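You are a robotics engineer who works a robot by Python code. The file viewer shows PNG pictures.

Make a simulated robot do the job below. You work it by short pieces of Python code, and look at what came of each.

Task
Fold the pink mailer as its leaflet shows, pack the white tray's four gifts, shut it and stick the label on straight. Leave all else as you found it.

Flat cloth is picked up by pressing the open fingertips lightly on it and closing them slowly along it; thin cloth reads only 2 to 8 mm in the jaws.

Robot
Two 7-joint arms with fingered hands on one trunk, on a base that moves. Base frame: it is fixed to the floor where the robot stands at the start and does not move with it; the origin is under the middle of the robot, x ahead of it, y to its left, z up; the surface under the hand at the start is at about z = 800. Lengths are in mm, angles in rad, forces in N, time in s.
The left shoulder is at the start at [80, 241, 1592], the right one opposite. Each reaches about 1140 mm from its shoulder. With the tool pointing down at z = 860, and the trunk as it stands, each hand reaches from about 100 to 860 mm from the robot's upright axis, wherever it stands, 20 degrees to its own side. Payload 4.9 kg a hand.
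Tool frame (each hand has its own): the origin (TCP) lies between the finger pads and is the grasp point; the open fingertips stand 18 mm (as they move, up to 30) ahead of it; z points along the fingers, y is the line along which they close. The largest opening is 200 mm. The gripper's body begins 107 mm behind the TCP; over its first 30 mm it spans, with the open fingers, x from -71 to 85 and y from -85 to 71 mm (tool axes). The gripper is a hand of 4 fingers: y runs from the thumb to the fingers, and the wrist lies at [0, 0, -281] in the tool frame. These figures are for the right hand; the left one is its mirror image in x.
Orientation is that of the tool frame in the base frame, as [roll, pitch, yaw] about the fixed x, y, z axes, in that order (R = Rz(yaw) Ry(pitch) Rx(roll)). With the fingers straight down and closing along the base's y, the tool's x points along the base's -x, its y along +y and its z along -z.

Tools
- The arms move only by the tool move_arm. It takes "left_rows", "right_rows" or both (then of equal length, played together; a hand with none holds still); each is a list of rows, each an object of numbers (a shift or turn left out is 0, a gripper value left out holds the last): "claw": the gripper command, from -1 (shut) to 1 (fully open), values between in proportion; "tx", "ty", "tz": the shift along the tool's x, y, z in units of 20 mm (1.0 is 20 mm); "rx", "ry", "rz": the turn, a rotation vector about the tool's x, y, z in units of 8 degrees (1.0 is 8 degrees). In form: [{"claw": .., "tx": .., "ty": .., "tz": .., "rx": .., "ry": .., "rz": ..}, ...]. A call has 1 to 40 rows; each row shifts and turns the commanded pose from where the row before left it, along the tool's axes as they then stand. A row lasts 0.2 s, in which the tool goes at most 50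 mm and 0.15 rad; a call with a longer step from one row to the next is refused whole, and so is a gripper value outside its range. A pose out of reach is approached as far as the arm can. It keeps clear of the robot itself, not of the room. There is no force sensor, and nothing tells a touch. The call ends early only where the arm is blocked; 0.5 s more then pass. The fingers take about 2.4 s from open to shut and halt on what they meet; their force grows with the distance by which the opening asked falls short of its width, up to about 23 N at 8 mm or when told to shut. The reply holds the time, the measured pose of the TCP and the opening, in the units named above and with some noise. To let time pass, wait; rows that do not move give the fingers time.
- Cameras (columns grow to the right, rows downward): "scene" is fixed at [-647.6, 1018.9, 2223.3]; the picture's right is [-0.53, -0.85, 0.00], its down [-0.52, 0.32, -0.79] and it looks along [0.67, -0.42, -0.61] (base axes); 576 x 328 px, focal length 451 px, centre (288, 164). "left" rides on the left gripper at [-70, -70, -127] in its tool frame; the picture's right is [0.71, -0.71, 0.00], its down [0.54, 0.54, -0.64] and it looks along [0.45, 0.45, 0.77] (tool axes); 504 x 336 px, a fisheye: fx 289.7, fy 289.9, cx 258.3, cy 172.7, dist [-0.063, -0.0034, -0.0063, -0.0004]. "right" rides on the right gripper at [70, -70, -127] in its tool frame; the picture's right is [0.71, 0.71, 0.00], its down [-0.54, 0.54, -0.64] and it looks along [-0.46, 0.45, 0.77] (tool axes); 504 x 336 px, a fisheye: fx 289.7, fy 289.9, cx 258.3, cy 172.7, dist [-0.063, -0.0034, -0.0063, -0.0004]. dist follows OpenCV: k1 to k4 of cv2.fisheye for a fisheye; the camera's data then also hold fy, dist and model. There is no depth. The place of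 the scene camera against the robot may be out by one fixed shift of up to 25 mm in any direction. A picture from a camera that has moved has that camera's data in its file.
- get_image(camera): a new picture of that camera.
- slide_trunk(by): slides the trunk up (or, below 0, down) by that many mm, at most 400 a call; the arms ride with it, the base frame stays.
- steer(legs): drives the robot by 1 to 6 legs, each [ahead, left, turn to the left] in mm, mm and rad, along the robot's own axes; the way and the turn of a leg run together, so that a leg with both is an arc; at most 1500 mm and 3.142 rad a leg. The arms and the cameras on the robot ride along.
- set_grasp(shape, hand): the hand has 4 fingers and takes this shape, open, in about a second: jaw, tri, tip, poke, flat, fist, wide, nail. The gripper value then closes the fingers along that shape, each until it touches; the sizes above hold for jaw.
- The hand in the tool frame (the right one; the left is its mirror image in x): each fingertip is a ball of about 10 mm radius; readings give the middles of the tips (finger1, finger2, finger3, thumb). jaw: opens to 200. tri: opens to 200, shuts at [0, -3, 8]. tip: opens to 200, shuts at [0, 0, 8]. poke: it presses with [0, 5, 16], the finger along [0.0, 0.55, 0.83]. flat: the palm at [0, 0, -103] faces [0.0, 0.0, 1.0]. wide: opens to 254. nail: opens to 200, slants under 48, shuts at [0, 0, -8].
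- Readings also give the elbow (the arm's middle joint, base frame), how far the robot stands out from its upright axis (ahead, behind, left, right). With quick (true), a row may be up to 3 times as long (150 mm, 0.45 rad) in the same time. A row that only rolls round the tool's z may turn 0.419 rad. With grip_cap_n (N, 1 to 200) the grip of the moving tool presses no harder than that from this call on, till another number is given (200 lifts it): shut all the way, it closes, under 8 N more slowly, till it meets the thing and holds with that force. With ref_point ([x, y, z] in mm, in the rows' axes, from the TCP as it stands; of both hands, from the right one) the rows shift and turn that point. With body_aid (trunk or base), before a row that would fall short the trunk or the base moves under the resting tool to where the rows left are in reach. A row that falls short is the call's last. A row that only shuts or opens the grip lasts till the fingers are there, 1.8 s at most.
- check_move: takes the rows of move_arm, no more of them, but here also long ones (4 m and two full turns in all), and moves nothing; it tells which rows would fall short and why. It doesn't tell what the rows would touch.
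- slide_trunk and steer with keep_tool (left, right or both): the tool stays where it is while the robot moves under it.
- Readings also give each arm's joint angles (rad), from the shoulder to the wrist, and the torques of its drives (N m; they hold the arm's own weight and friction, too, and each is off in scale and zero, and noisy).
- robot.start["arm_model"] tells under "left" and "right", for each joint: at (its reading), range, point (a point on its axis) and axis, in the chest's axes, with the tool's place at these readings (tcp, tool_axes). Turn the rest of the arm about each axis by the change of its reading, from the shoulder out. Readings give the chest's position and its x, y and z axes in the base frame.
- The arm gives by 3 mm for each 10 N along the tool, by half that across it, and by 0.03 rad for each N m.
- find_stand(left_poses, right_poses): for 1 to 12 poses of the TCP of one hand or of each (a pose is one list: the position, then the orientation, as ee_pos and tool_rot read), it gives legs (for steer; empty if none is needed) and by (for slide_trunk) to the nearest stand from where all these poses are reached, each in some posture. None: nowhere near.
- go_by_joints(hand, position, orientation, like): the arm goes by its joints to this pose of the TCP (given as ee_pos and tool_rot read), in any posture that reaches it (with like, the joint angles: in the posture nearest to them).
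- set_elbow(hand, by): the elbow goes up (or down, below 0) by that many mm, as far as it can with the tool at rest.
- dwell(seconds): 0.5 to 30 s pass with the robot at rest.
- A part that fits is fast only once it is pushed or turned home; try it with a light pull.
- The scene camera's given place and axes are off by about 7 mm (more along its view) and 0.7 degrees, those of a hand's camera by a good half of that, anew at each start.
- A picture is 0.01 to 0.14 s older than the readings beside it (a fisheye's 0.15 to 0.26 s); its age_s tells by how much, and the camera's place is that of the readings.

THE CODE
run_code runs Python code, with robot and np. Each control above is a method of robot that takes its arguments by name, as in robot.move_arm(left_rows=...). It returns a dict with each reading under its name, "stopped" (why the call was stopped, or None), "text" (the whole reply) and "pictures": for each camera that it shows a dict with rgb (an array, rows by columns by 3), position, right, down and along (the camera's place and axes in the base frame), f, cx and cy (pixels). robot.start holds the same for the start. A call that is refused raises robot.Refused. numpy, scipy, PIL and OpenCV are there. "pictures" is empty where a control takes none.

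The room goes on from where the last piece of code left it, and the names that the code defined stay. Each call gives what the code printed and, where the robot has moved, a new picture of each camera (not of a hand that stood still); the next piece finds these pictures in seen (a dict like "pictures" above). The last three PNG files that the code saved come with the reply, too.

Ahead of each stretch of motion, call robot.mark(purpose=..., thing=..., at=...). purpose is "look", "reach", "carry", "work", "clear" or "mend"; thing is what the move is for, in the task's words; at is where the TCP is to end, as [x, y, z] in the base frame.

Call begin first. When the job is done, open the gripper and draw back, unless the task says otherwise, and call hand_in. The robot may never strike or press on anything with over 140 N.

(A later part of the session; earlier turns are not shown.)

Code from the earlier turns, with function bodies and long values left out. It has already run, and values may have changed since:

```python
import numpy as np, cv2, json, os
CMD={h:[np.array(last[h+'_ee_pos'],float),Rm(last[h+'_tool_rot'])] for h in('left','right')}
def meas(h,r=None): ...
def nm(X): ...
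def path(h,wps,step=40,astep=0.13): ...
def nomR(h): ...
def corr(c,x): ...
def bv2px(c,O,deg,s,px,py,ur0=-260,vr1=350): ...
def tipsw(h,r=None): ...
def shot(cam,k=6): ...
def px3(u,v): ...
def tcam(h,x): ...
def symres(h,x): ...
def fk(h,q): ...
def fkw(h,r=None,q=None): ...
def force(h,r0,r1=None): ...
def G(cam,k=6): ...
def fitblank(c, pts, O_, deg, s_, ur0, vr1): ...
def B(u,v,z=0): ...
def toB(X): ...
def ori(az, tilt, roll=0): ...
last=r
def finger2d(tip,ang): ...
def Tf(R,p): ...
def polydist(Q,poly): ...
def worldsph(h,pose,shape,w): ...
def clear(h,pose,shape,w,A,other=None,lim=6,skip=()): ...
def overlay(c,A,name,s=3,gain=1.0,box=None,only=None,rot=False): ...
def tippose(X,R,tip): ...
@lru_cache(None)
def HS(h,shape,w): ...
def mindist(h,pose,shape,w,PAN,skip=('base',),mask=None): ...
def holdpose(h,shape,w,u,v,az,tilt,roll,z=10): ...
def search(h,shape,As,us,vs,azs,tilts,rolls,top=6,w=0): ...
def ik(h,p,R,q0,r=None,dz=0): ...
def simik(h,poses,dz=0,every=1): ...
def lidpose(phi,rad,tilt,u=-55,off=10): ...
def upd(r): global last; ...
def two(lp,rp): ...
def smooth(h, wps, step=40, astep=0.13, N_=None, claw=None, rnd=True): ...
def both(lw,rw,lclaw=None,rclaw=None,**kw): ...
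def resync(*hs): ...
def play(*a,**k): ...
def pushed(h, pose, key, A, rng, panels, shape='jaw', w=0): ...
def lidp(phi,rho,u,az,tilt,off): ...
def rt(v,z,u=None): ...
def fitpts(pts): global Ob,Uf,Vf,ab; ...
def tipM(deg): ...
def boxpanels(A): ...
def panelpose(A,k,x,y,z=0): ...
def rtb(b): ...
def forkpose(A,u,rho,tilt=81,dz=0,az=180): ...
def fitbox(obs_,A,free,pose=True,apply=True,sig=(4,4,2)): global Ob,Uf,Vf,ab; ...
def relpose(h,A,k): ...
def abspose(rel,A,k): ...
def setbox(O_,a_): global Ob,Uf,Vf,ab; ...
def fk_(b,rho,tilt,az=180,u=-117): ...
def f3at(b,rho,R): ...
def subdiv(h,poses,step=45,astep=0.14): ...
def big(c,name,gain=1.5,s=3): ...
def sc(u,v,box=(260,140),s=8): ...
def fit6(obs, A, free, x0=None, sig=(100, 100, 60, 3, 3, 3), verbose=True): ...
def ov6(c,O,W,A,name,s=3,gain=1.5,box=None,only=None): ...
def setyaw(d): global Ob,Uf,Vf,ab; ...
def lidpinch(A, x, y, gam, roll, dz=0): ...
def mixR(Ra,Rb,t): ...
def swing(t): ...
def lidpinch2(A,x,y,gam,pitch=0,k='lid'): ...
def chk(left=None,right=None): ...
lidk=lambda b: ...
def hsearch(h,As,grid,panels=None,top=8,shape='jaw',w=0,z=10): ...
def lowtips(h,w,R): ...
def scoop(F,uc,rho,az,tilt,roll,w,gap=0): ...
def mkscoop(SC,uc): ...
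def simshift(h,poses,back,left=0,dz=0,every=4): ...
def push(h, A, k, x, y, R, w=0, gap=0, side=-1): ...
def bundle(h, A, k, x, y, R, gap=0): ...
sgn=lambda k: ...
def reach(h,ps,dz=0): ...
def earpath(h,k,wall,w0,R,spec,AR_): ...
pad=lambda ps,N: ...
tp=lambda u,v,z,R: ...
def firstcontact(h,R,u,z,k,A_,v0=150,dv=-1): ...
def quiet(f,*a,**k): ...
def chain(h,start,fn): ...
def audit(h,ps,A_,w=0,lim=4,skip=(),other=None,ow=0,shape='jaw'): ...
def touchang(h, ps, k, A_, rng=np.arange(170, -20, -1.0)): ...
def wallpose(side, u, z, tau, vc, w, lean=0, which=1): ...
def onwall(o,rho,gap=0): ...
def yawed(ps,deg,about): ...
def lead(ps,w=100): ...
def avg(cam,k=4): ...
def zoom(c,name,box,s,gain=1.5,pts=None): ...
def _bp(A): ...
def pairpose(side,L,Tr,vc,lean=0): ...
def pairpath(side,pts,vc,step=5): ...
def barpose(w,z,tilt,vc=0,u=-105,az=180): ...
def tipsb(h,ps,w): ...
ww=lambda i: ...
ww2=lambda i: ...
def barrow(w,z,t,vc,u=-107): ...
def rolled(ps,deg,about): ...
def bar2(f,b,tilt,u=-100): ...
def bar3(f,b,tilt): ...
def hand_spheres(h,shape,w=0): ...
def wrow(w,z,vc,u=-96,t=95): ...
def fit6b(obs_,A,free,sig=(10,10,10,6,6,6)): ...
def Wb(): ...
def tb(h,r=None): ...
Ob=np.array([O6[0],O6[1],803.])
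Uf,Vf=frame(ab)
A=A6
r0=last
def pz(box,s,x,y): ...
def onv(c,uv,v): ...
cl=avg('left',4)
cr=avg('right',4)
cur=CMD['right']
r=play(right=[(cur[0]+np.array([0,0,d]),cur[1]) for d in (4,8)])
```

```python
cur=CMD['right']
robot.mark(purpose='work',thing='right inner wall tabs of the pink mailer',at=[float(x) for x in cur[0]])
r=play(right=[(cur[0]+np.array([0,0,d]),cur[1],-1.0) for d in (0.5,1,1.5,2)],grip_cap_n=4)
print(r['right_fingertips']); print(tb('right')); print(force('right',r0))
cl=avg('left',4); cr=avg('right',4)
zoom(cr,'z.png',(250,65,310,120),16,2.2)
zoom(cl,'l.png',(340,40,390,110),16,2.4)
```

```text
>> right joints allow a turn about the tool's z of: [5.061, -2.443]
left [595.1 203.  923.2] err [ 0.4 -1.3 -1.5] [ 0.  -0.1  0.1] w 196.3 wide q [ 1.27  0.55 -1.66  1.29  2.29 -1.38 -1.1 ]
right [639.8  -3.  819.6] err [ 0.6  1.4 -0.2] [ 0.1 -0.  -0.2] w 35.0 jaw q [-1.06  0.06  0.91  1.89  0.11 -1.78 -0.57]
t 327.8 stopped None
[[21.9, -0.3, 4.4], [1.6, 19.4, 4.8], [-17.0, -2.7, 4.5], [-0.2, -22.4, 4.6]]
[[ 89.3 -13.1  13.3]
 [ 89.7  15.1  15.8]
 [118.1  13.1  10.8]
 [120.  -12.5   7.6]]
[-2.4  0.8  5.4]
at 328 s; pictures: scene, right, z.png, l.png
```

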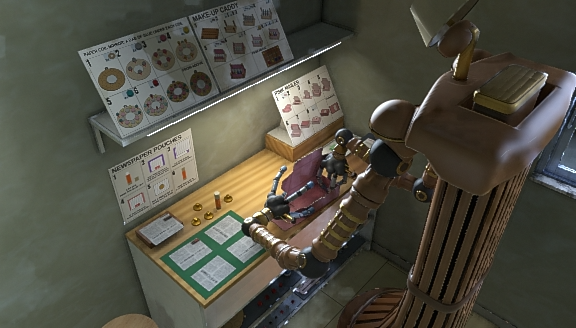

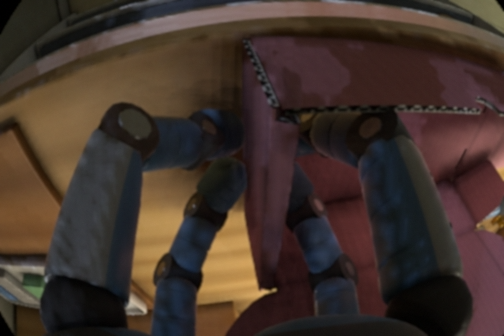

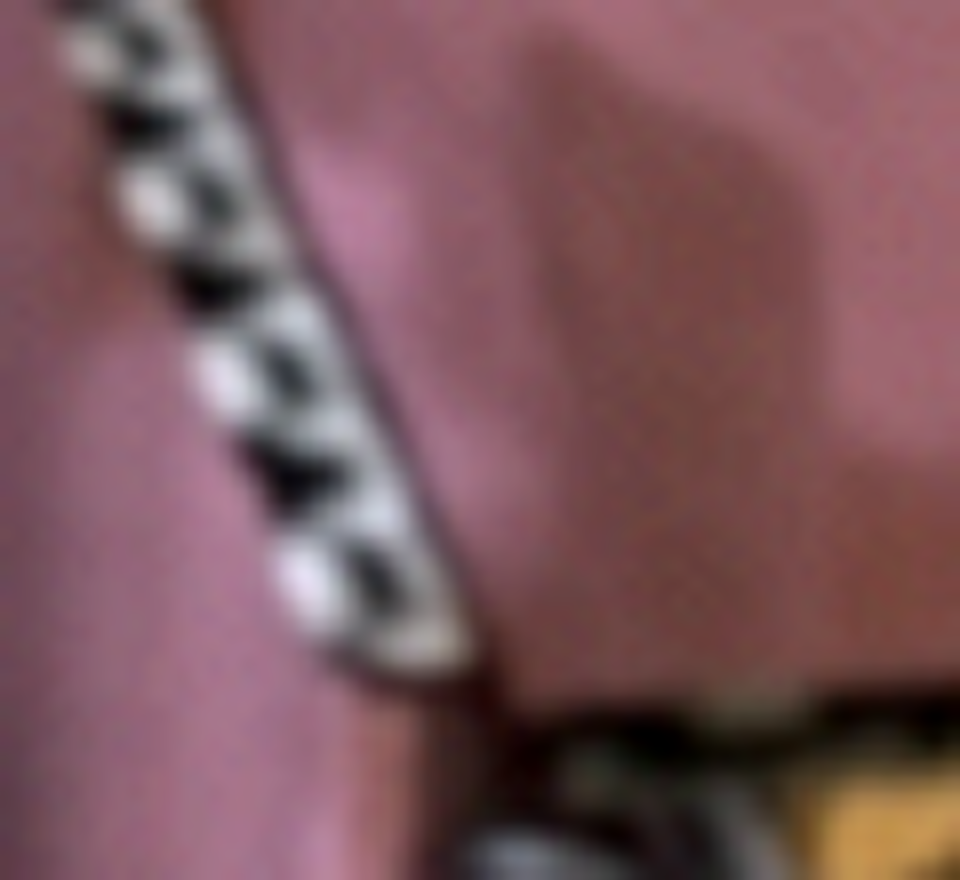

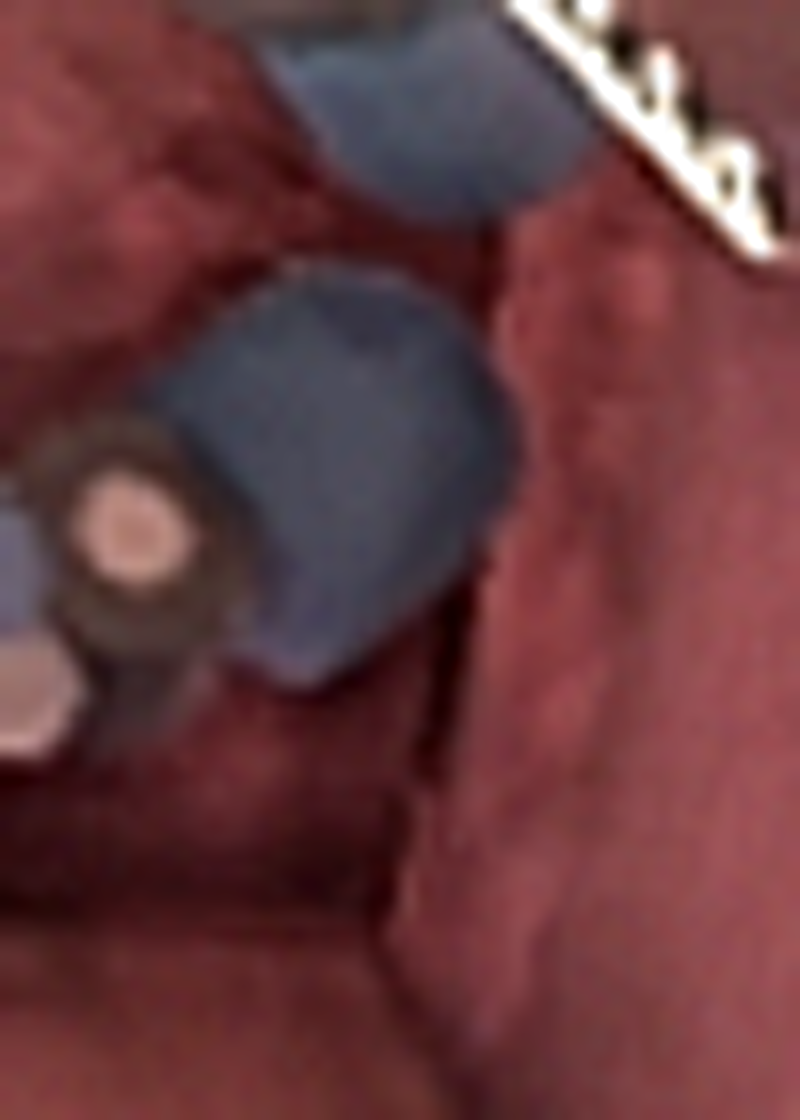

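```python
overlay(cl,A,'l.png',s=3,gain=1.6); overlay(cr,A,'r.png',s=3,gain=1.9)
print(tb('left'))
```

```text
[[-100.   -71.9  195.3]
 [-108.9   78.2  197.5]
 [ -95.2   82.5   43.7]
 [ -87.8  -72.9   45.1]]
at 328 s; pictures: l.png, r.png
```

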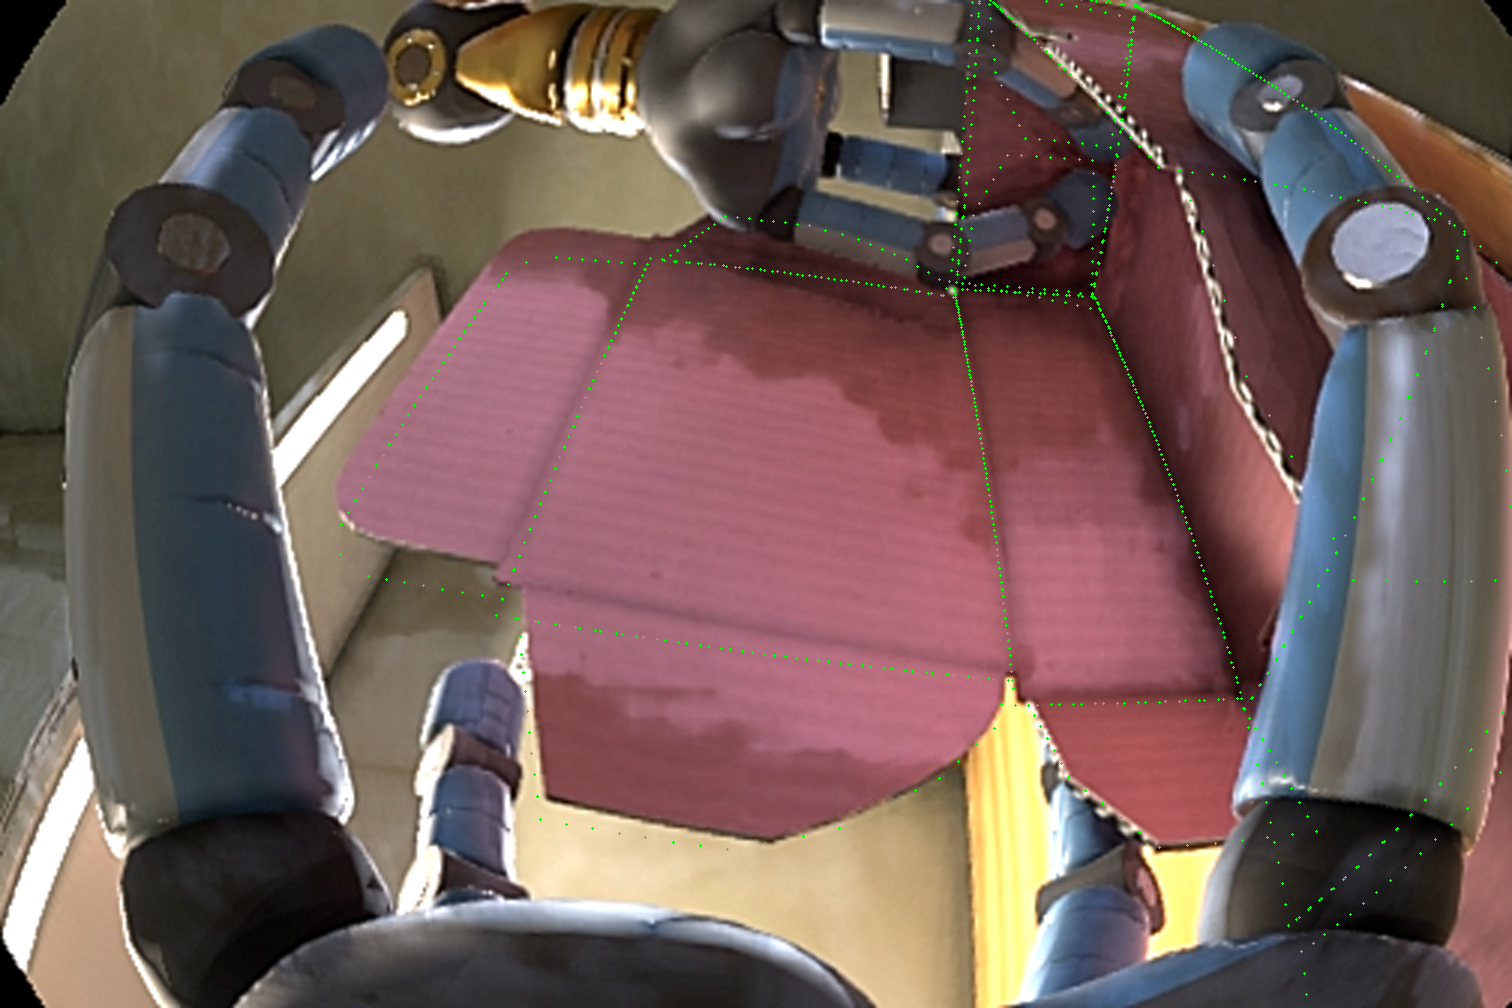

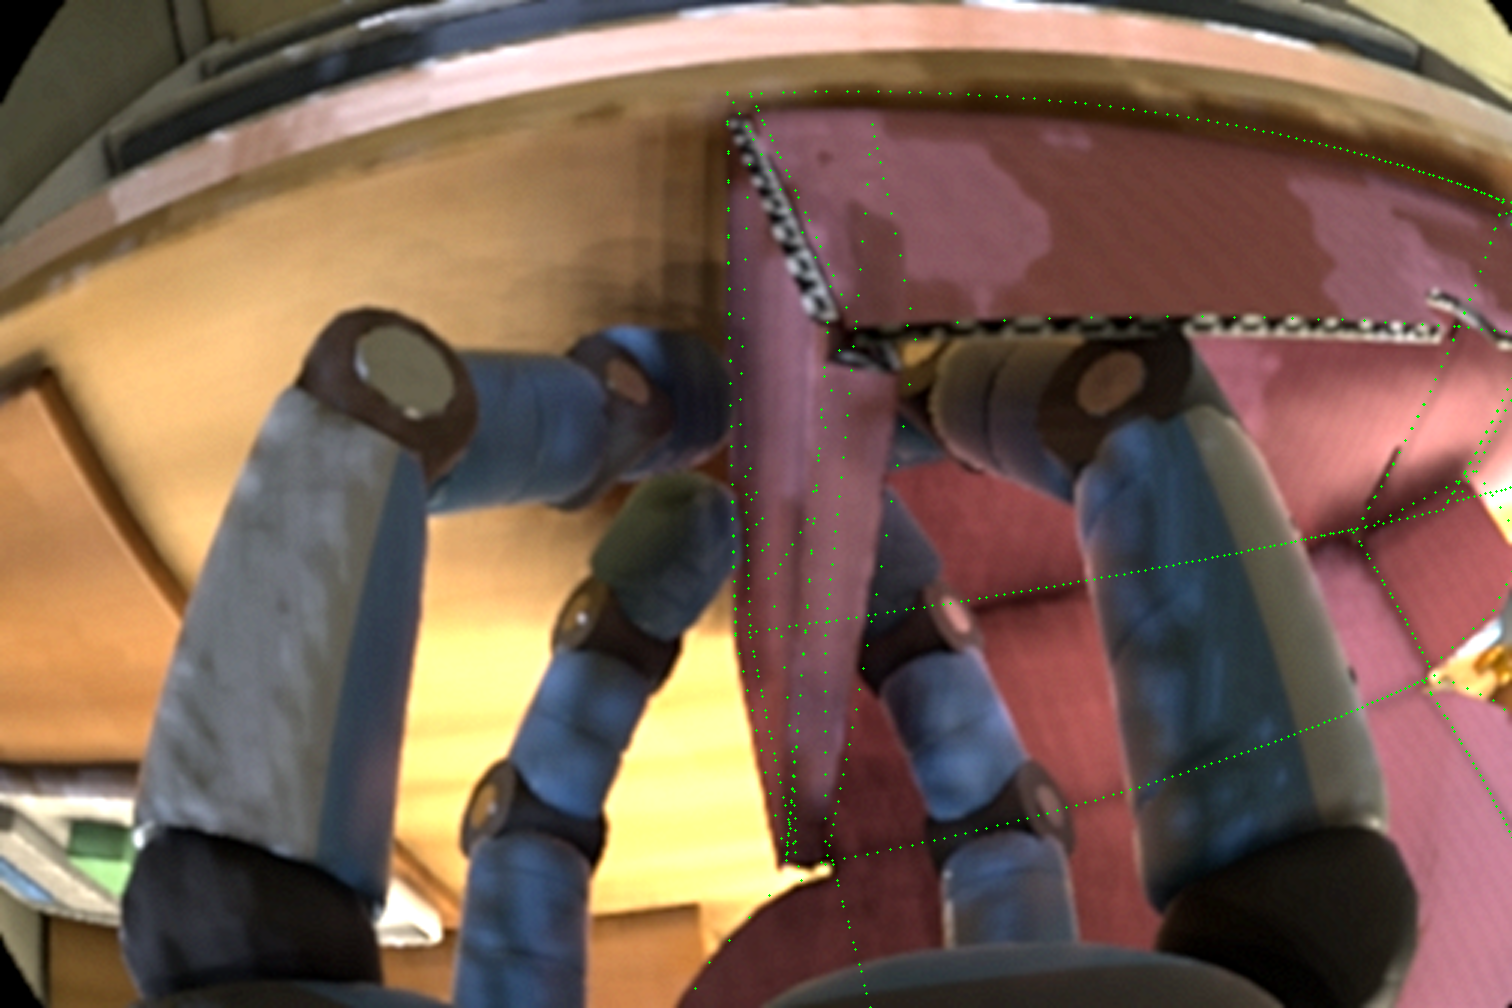

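```python
Ob=Ob+Vf*1.5; A.update(F=91.5,B=89.5,lid=11)
ps=[pairpose(1,a,b,3,5) for a,b in [((83,18),(124,15)),((78,22),(125,19))]]
print([round((p[2]+1)*100) for p in ps]); audit('right',ps,A,lambda i:(ps[i][2]+1)*100,lim=2,skip=('iR','oR','eFR','eBR','sR'))
robot.mark(purpose='work',thing='right inner wall of the pink mailer',at=[float(x) for x in ps[-1][0]])
r=play(right=ps+[ps[-1]],grip_cap_n=200)
print(r['right_fingertips']); print(tb('right'))
cl=avg('left',4); cr=avg('right',3)
overlay(cr,None,'r.png',s=3,gain=1.9)
zoom(cl,'l.png',(300,10,410,120),9,2.2)
```

```text
[38, 47]
   right 0 [104.   2.  24.] [('dR', 'palm', -12), ('lid', 'palm', -11), ('tuck', 'palm', -6)]
   right 1 [102.   2.  28.] [('lid', 'palm', -13), ('dR', 'palm', -13), ('tuck', 'palm', -10)]
  >> right joints allow a turn about the tool's z of: [5.061, -2.443]
left [596.5 203.9 922.9] err [ 1.8 -0.4 -1.8] [-0.1 -0.1 -0. ] w 196.4 wide q [ 1.27  0.55 -1.65  1.28  2.29 -1.38 -1.1 ]
right [641.5   0.9 831.8] err [0.8 0.5 0.3] [ 0.2 -0.2 -0.1] w 47.4 jaw q [-1.07  0.12  0.87  1.88 -0.05 -1.85 -0.57]
t 328.9 stopped None
[[33.5, -0.1, 8.0], [-0.2, 33.6, 7.4], [-33.4, -0.3, 8.7], [0.3, -32.7, 7.9]]
[[ 77.5 -19.7  20.3]
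 [ 77.7  27.7  25.2]
 [124.9  27.5  20.7]
 [124.  -19.1  17.3]]
at 329 s; pictures: scene, right, r.png, l.png
```

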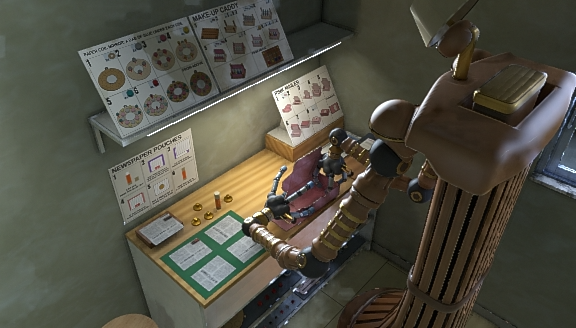

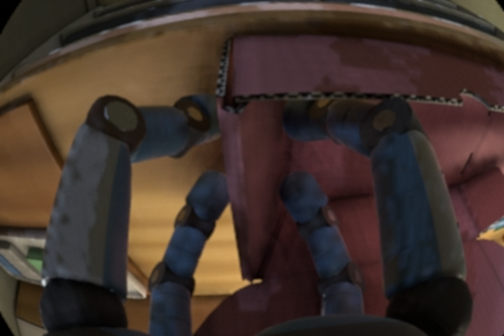

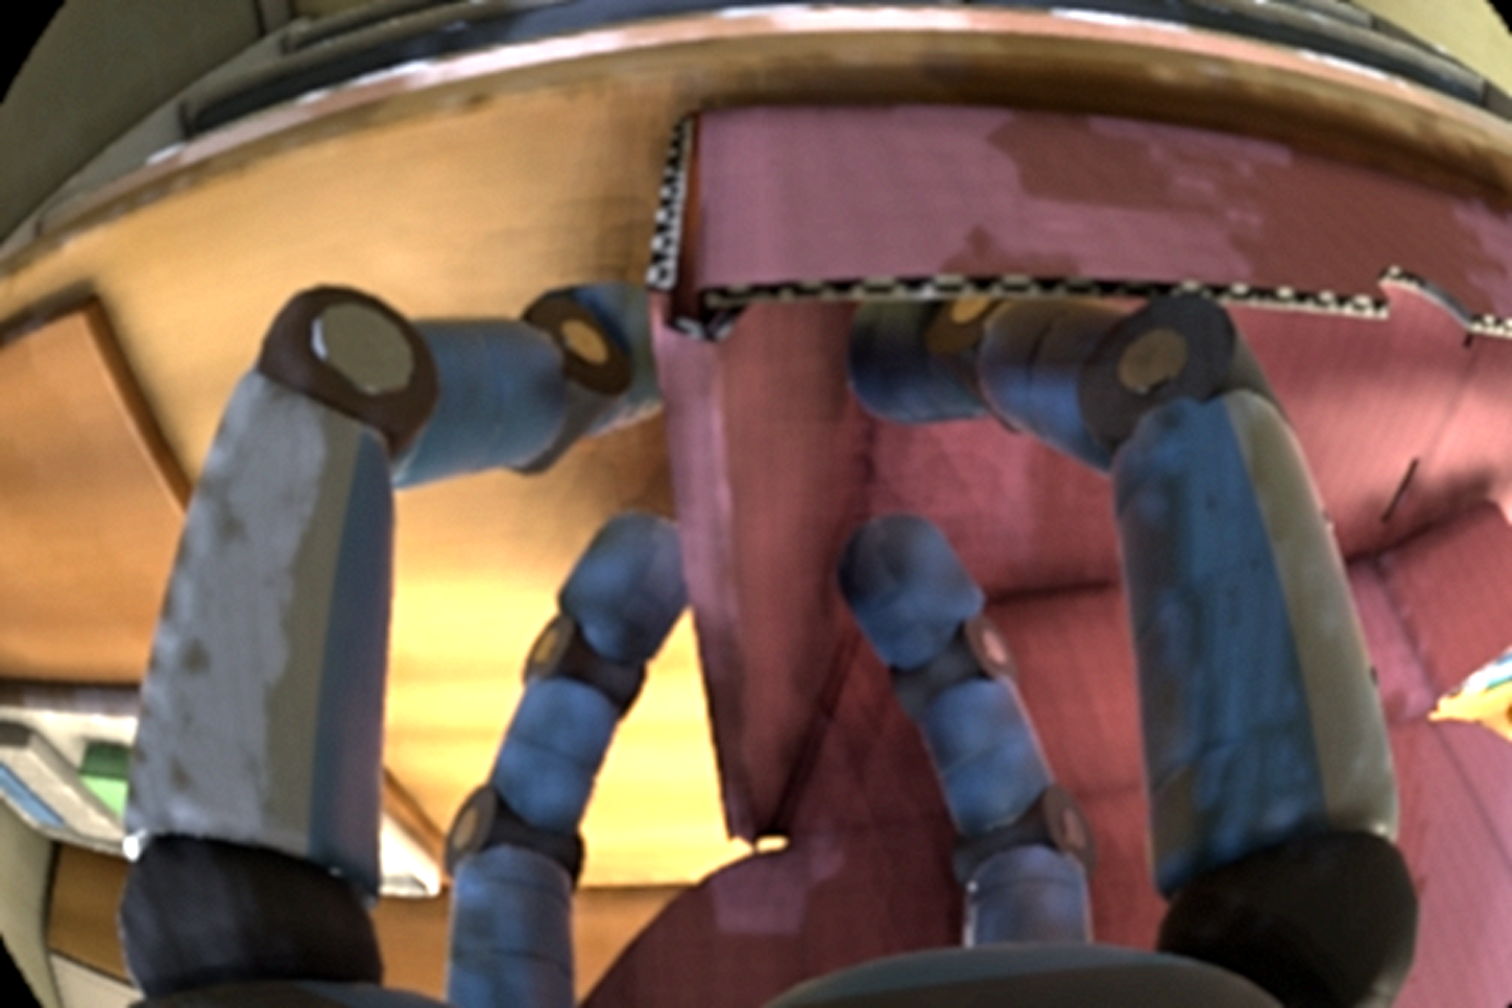

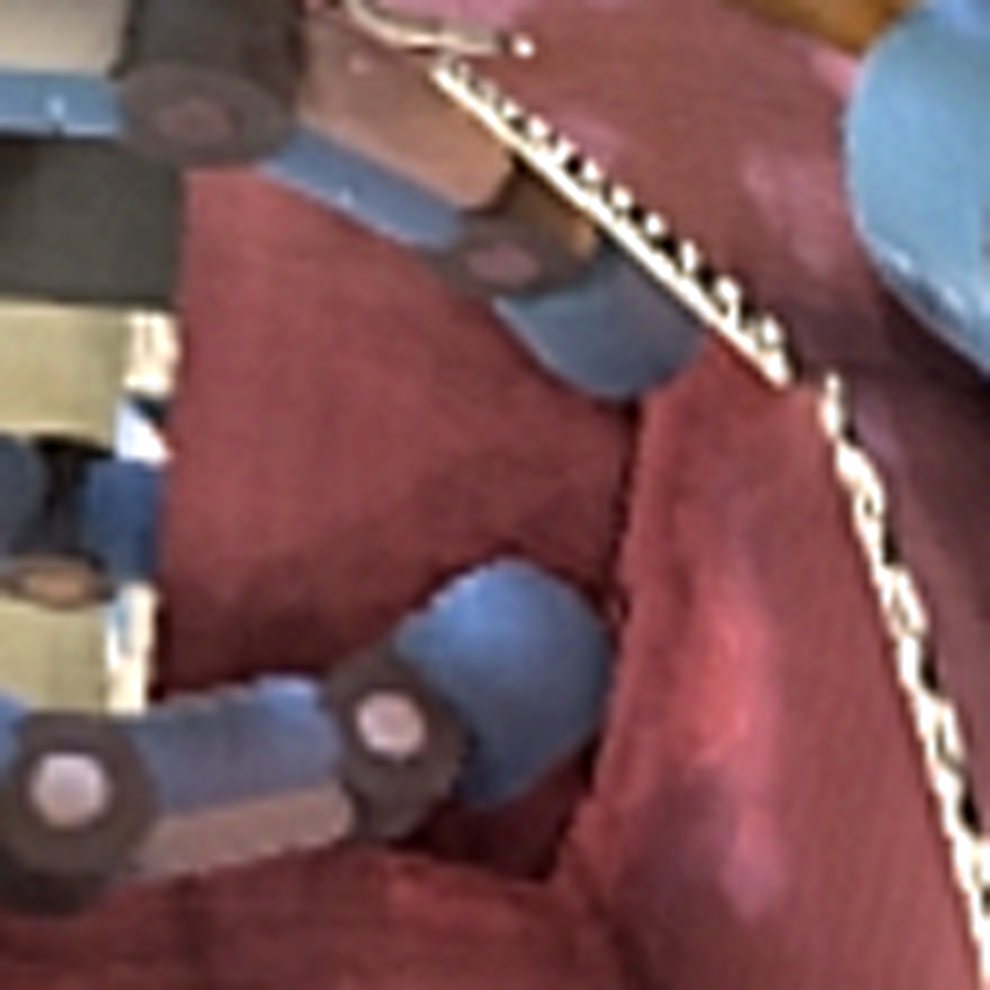

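```python
keys=[((72,30),(125,27)),((67,41),(125,35)),((67,53),(125,42)),((74,65),(125,48)),((83,72),(126,52)),((90,76),(126,55))]
ps=[pairpose(1,a,b,1,6) for a,b in keys]
print([round((p[2]+1)*100) for p in ps]); audit('right',ps,A,lambda i:(ps[i][2]+1)*100,lim=2,skip=('iR','oR','eFR','eBR','sR'))
ps=subdiv('right',ps) if False else ps
chk(None,ps)
```

```text
[55, 62, 63, 56, 47, 39]
   right 0 [99.  0. 36.] [('lid', 'palm', -9), ('tuck', 'palm', -9), ('dR', 'palm', -8)]
   right 1 [97.  0. 46.] [('lid', 'palm', -10), ('tuck', 'palm', -10), ('dR', 'palm', -10)]
   right 2 [97.  1. 55.] [('dR', 'palm', -10), ('lid', 'palm', -8), ('tuck', 'palm', -4)]
   right 3 [102.   1.  64.] [('lid', 'f2p', -4), ('dR', 'palm', -2), ('lid', 'f2m', 1)]
   right 4 [108.   1.  69.] [('lid', 'f2p', -3), ('dR', 'f2p', -1), ('lid', 'f2m', 2)]
   right 5 [112.   1.  72.] [('lid', 'f2p', -1), ('dR', 'f2p', -1)]
at 329 s; pictures: scene
```

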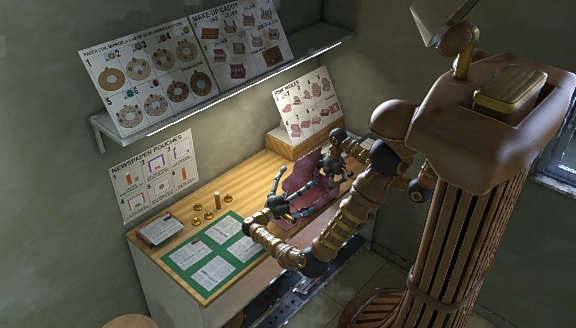

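```python
ps=[pairpose(1,a,b,0,7) for a,b in keys]
print(chk(None,ps))
robot.mark(purpose='work',thing='right inner wall of the pink mailer',at=[float(x) for x in ps[-1][0]])
r=play(right=subdiv('right',ps))
print(r['right_fingertips']); print(tb('right'))
cl=avg('left',3); cr=avg('right',3)
overlay(cr,A,'r.png',s=3,gain=1.9)
overlay(cl,A,'l.png',s=3,gain=1.6)
```

```text
every row is in reach
right fingertips at the last pose, as now bent (base frame): [[612.0, 10.0, 876.0], [659.0, 20.0, 882.0], [670.0, -19.0, 857.0], [625.0, -30.0, 852.0]]
  >> right joints allow a turn about the tool's z of: [5.411, -2.269]
left [596.6 204.  923.1] err [ 1.9 -0.3 -1.6] [-0.1  0.  -0. ] w 196.4 wide q [ 1.27  0.55 -1.65  1.28  2.29 -1.38 -1.1 ]
right [642.5 -10.3 874.4] err [ 1.6 -0.5 -1. ] [-0.3 -0.2 -0. ] w 50.7 jaw q [-0.95  0.04  1.    1.96  0.5  -1.83 -0.66]
t 330.6 stopped None
[[21.5, 2.0, 1.1], [3.1, 20.6, 1.0], [-17.9, -5.3, -1.8], [0.6, -21.3, -0.4]]
[[ 97.9 -12.7  77. ]
 [ 97.8  13.3  80.4]
 [127.9  11.6  65.9]
 [125.7 -12.6  62.6]]
at 331 s; pictures: scene, right, r.png, l.png
```

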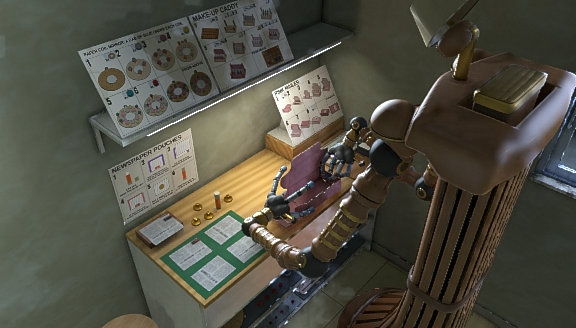

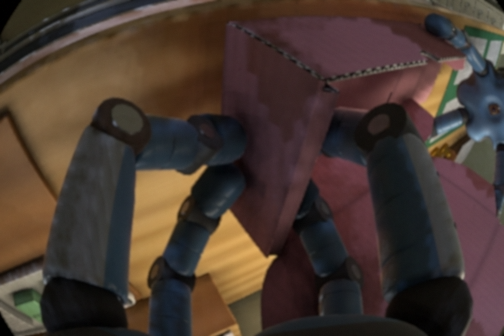

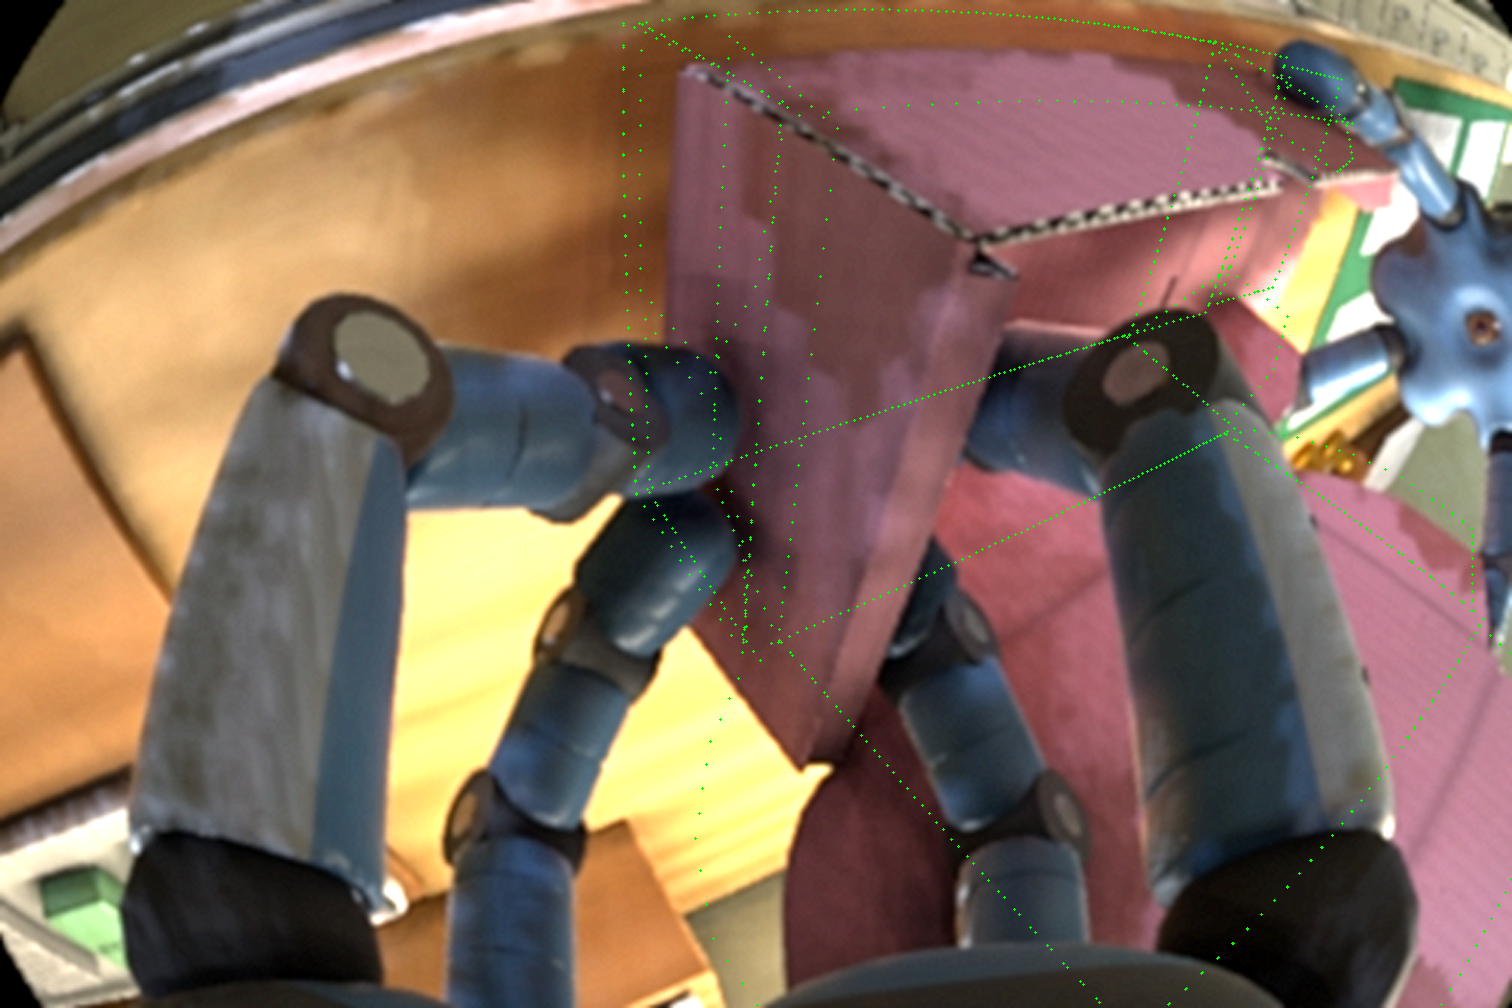

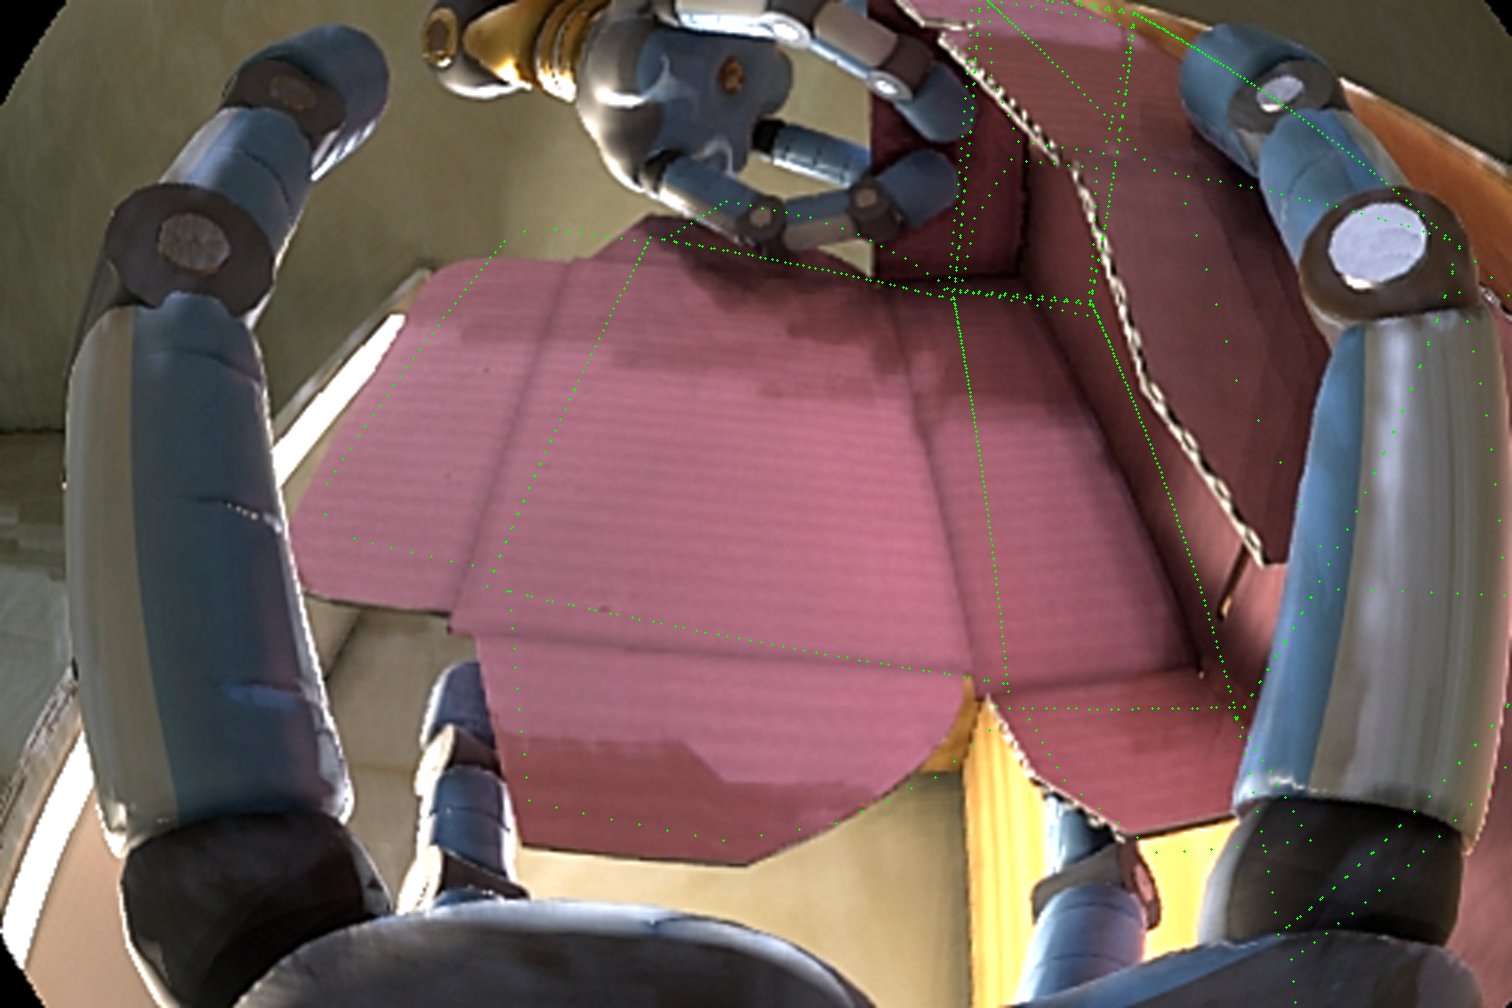

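```python
cl=avg('left',6); cr=avg('right',4)
zoom(cl,'l.png',(315,35,365,105),16,2.4)
zoom(cr,'z.png',(300,60,360,115),16,2.2)
obs=[(cr,('oR',68,0),(700,70)),(cr,('oR',68,62.5),(975,240)),(cr,('oR',-68,62.5),(808,765)),(cr,('base',-102.4,21.5),(1175,278)),
     (cl,('lid',-98.5,0),(968,676)),(cl,('lid',-98.5,130),(450,630)),(cl,('B',106,0),(1022,280)),(cl,('B',-106,0),(1201,673)),(cl,('F',106,63.5),(1068,163)),(cl,('base',-102.4,49),(1222,617))]
O6,W6,A6=fit6b(obs,A,['F','B','lid','oR'],sig=(20,20,40,20,20,20))
def in6(X): return (np.asarray(X)-O6)@W6
p,R=meas('right'); print(in6(p+np.array(last['right_fingertips'])@R.T).round(1))
p,R=meas('left'); print(in6(p+np.array(last['left_fingertips'])@R.T).round(1))
print('right base',toB(O6+W6@[109.5,0,0]).round(1), 'left edge',toB(O6+W6@[-109.5,0,0]).round(1))
```

```text
d [ 7.2 -0.6 25.9 -4.2 -6.6 -1.3] {'F': 86.4, 'B': 93.1, 'lid': 11.1, 'oR': 90.0} rms 2.32 [-1.2, -1.7, 0.8, -0.6, -1.1, -0.6, -5.8, -5.4, 0.5, 0.7, -1.8, 0.3, -1.8, 1.0, -0.9, 2.0, -3.7, -0.5, -2.1, 2.5]
[[ 96.2 -13.3  39.4]
 [ 96.   12.4  44.6]
 [124.3  12.5  26.8]
 [122.2 -11.4  21.9]]
[[ -86.4  -85.8  175.1]
 [ -97.5   63.6  188.9]
 [-101.    79.1   35.4]
 [ -91.4  -76.2   24.8]]
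right base [116.   -2.6  38.6] left edge [-101.5    1.5   13.1]
at 331 s; pictures: l.png, z.png
```

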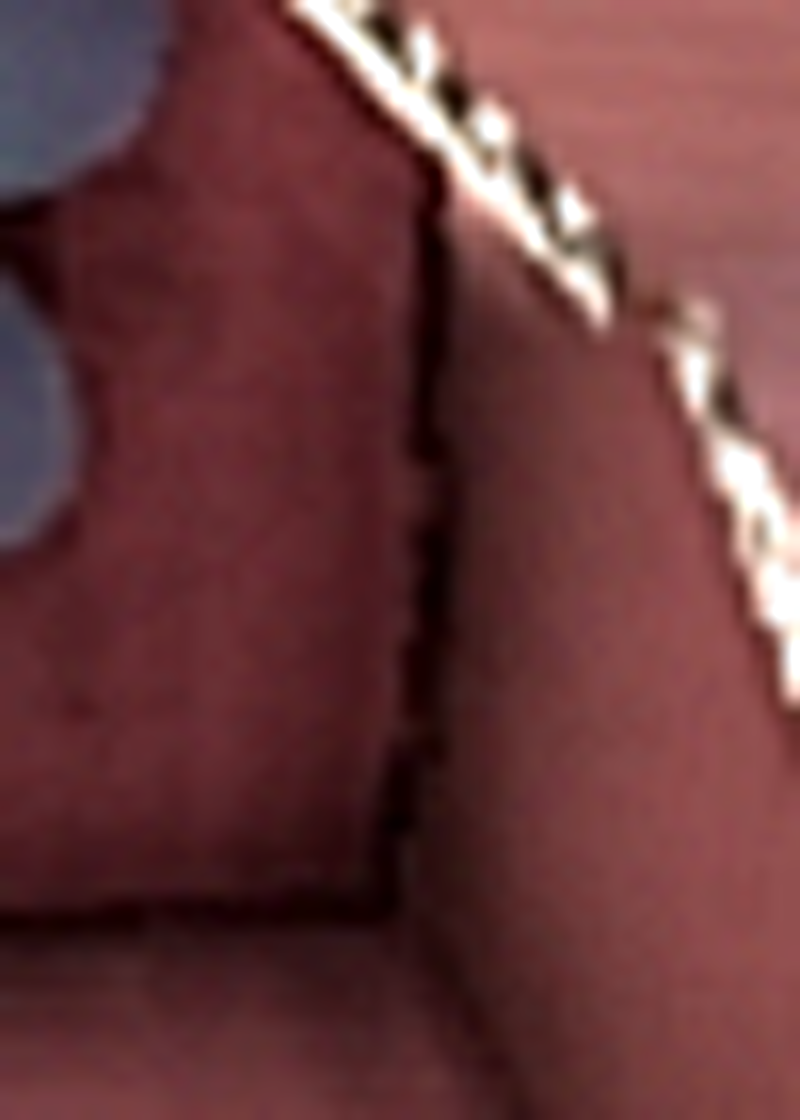

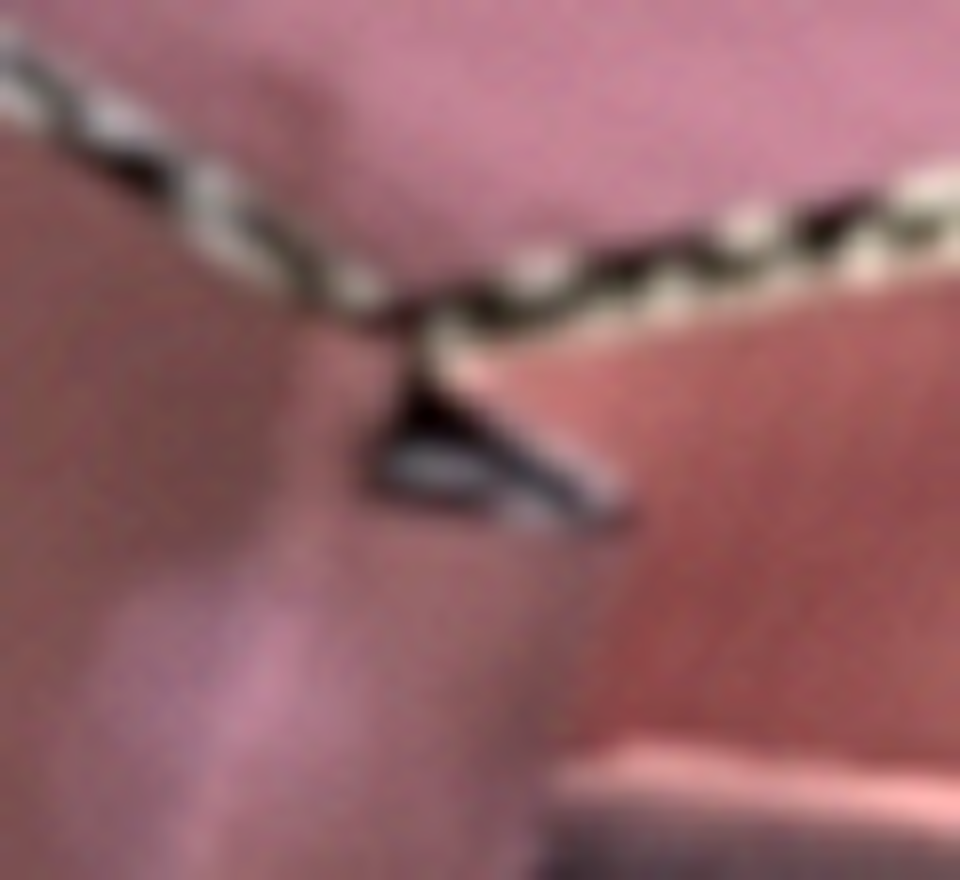

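```python
cR=CMD['right']; cL=CMD['left']
dR_=-Uf*5+Vf*7+np.array([0,0,-40.]); dL_=Vf*5+np.array([0,0,-6.])
print(clear('left',(cL[0]+dL_,cL[1]),'wide',200,A,lim=12,skip=tuple(boxpanels(A))))
fs=[.15,.4,.65,.85,1.0]
pr=[(cR[0]+dR_*f,cR[1]) for f in fs]; pl=[(cL[0]+dL_*f,cL[1]) for f in fs]
robot.mark(purpose='mend',thing='pink mailer',at=[float(x) for x in pr[-1][0]])
r0=last
r=play(left=pl,right=pr)
print(r['right_fingertips']); print(tb('right')); print(tb('left')); print(force('right',r0))
cl=avg('left',4); cr=avg('right',3)
overlay(cr,A,'r.png',s=3,gain=1.9); overlay(cl,A,'l.png',s=3,gain=1.6)
zoom(cl,'z.png',(335,35,385,105),16,2.4)
```

```text
[]
  >> left joints allow a turn about the tool's z of: [1.92, -4.363]
  >> right joints allow a turn about the tool's z of: [5.236, -2.269]
left [601.7 205.4 917.1] err [ 2.1  0.1 -1.6] [ 0.1  0.2 -0.3] w 196.4 wide q [ 1.23  0.56 -1.64  1.24  2.31 -1.38 -1.12]
right [647.9  -3.4 835.3] err [ 1.2  0.1 -0.1] [-0.2 -0.3 -0.2] w 49.9 jaw q [-0.95  0.02  0.98  1.87  0.51 -1.73 -0.68]
t 332.1 stopped None
[[18.5, 0.9, -0.2], [3.2, 17.5, -0.9], [-17.2, -4.0, -0.3], [0.6, -18.8, -1.7]]
[[ 95.4  -4.5  37.7]
 [ 95.   17.7  41.6]
 [120.4  18.8  26.3]
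 [119.2  -4.4  25.7]]
[[-101.4  -66.1  189.5]
 [-109.1   84.1  191. ]
 [ -95.9   87.5   37.6]
 [ -89.5  -68.    39.3]]
[ 2.1 -1.2  6.7]
at 332 s; pictures: scene, right, left, r.png, l.png, z.png
```

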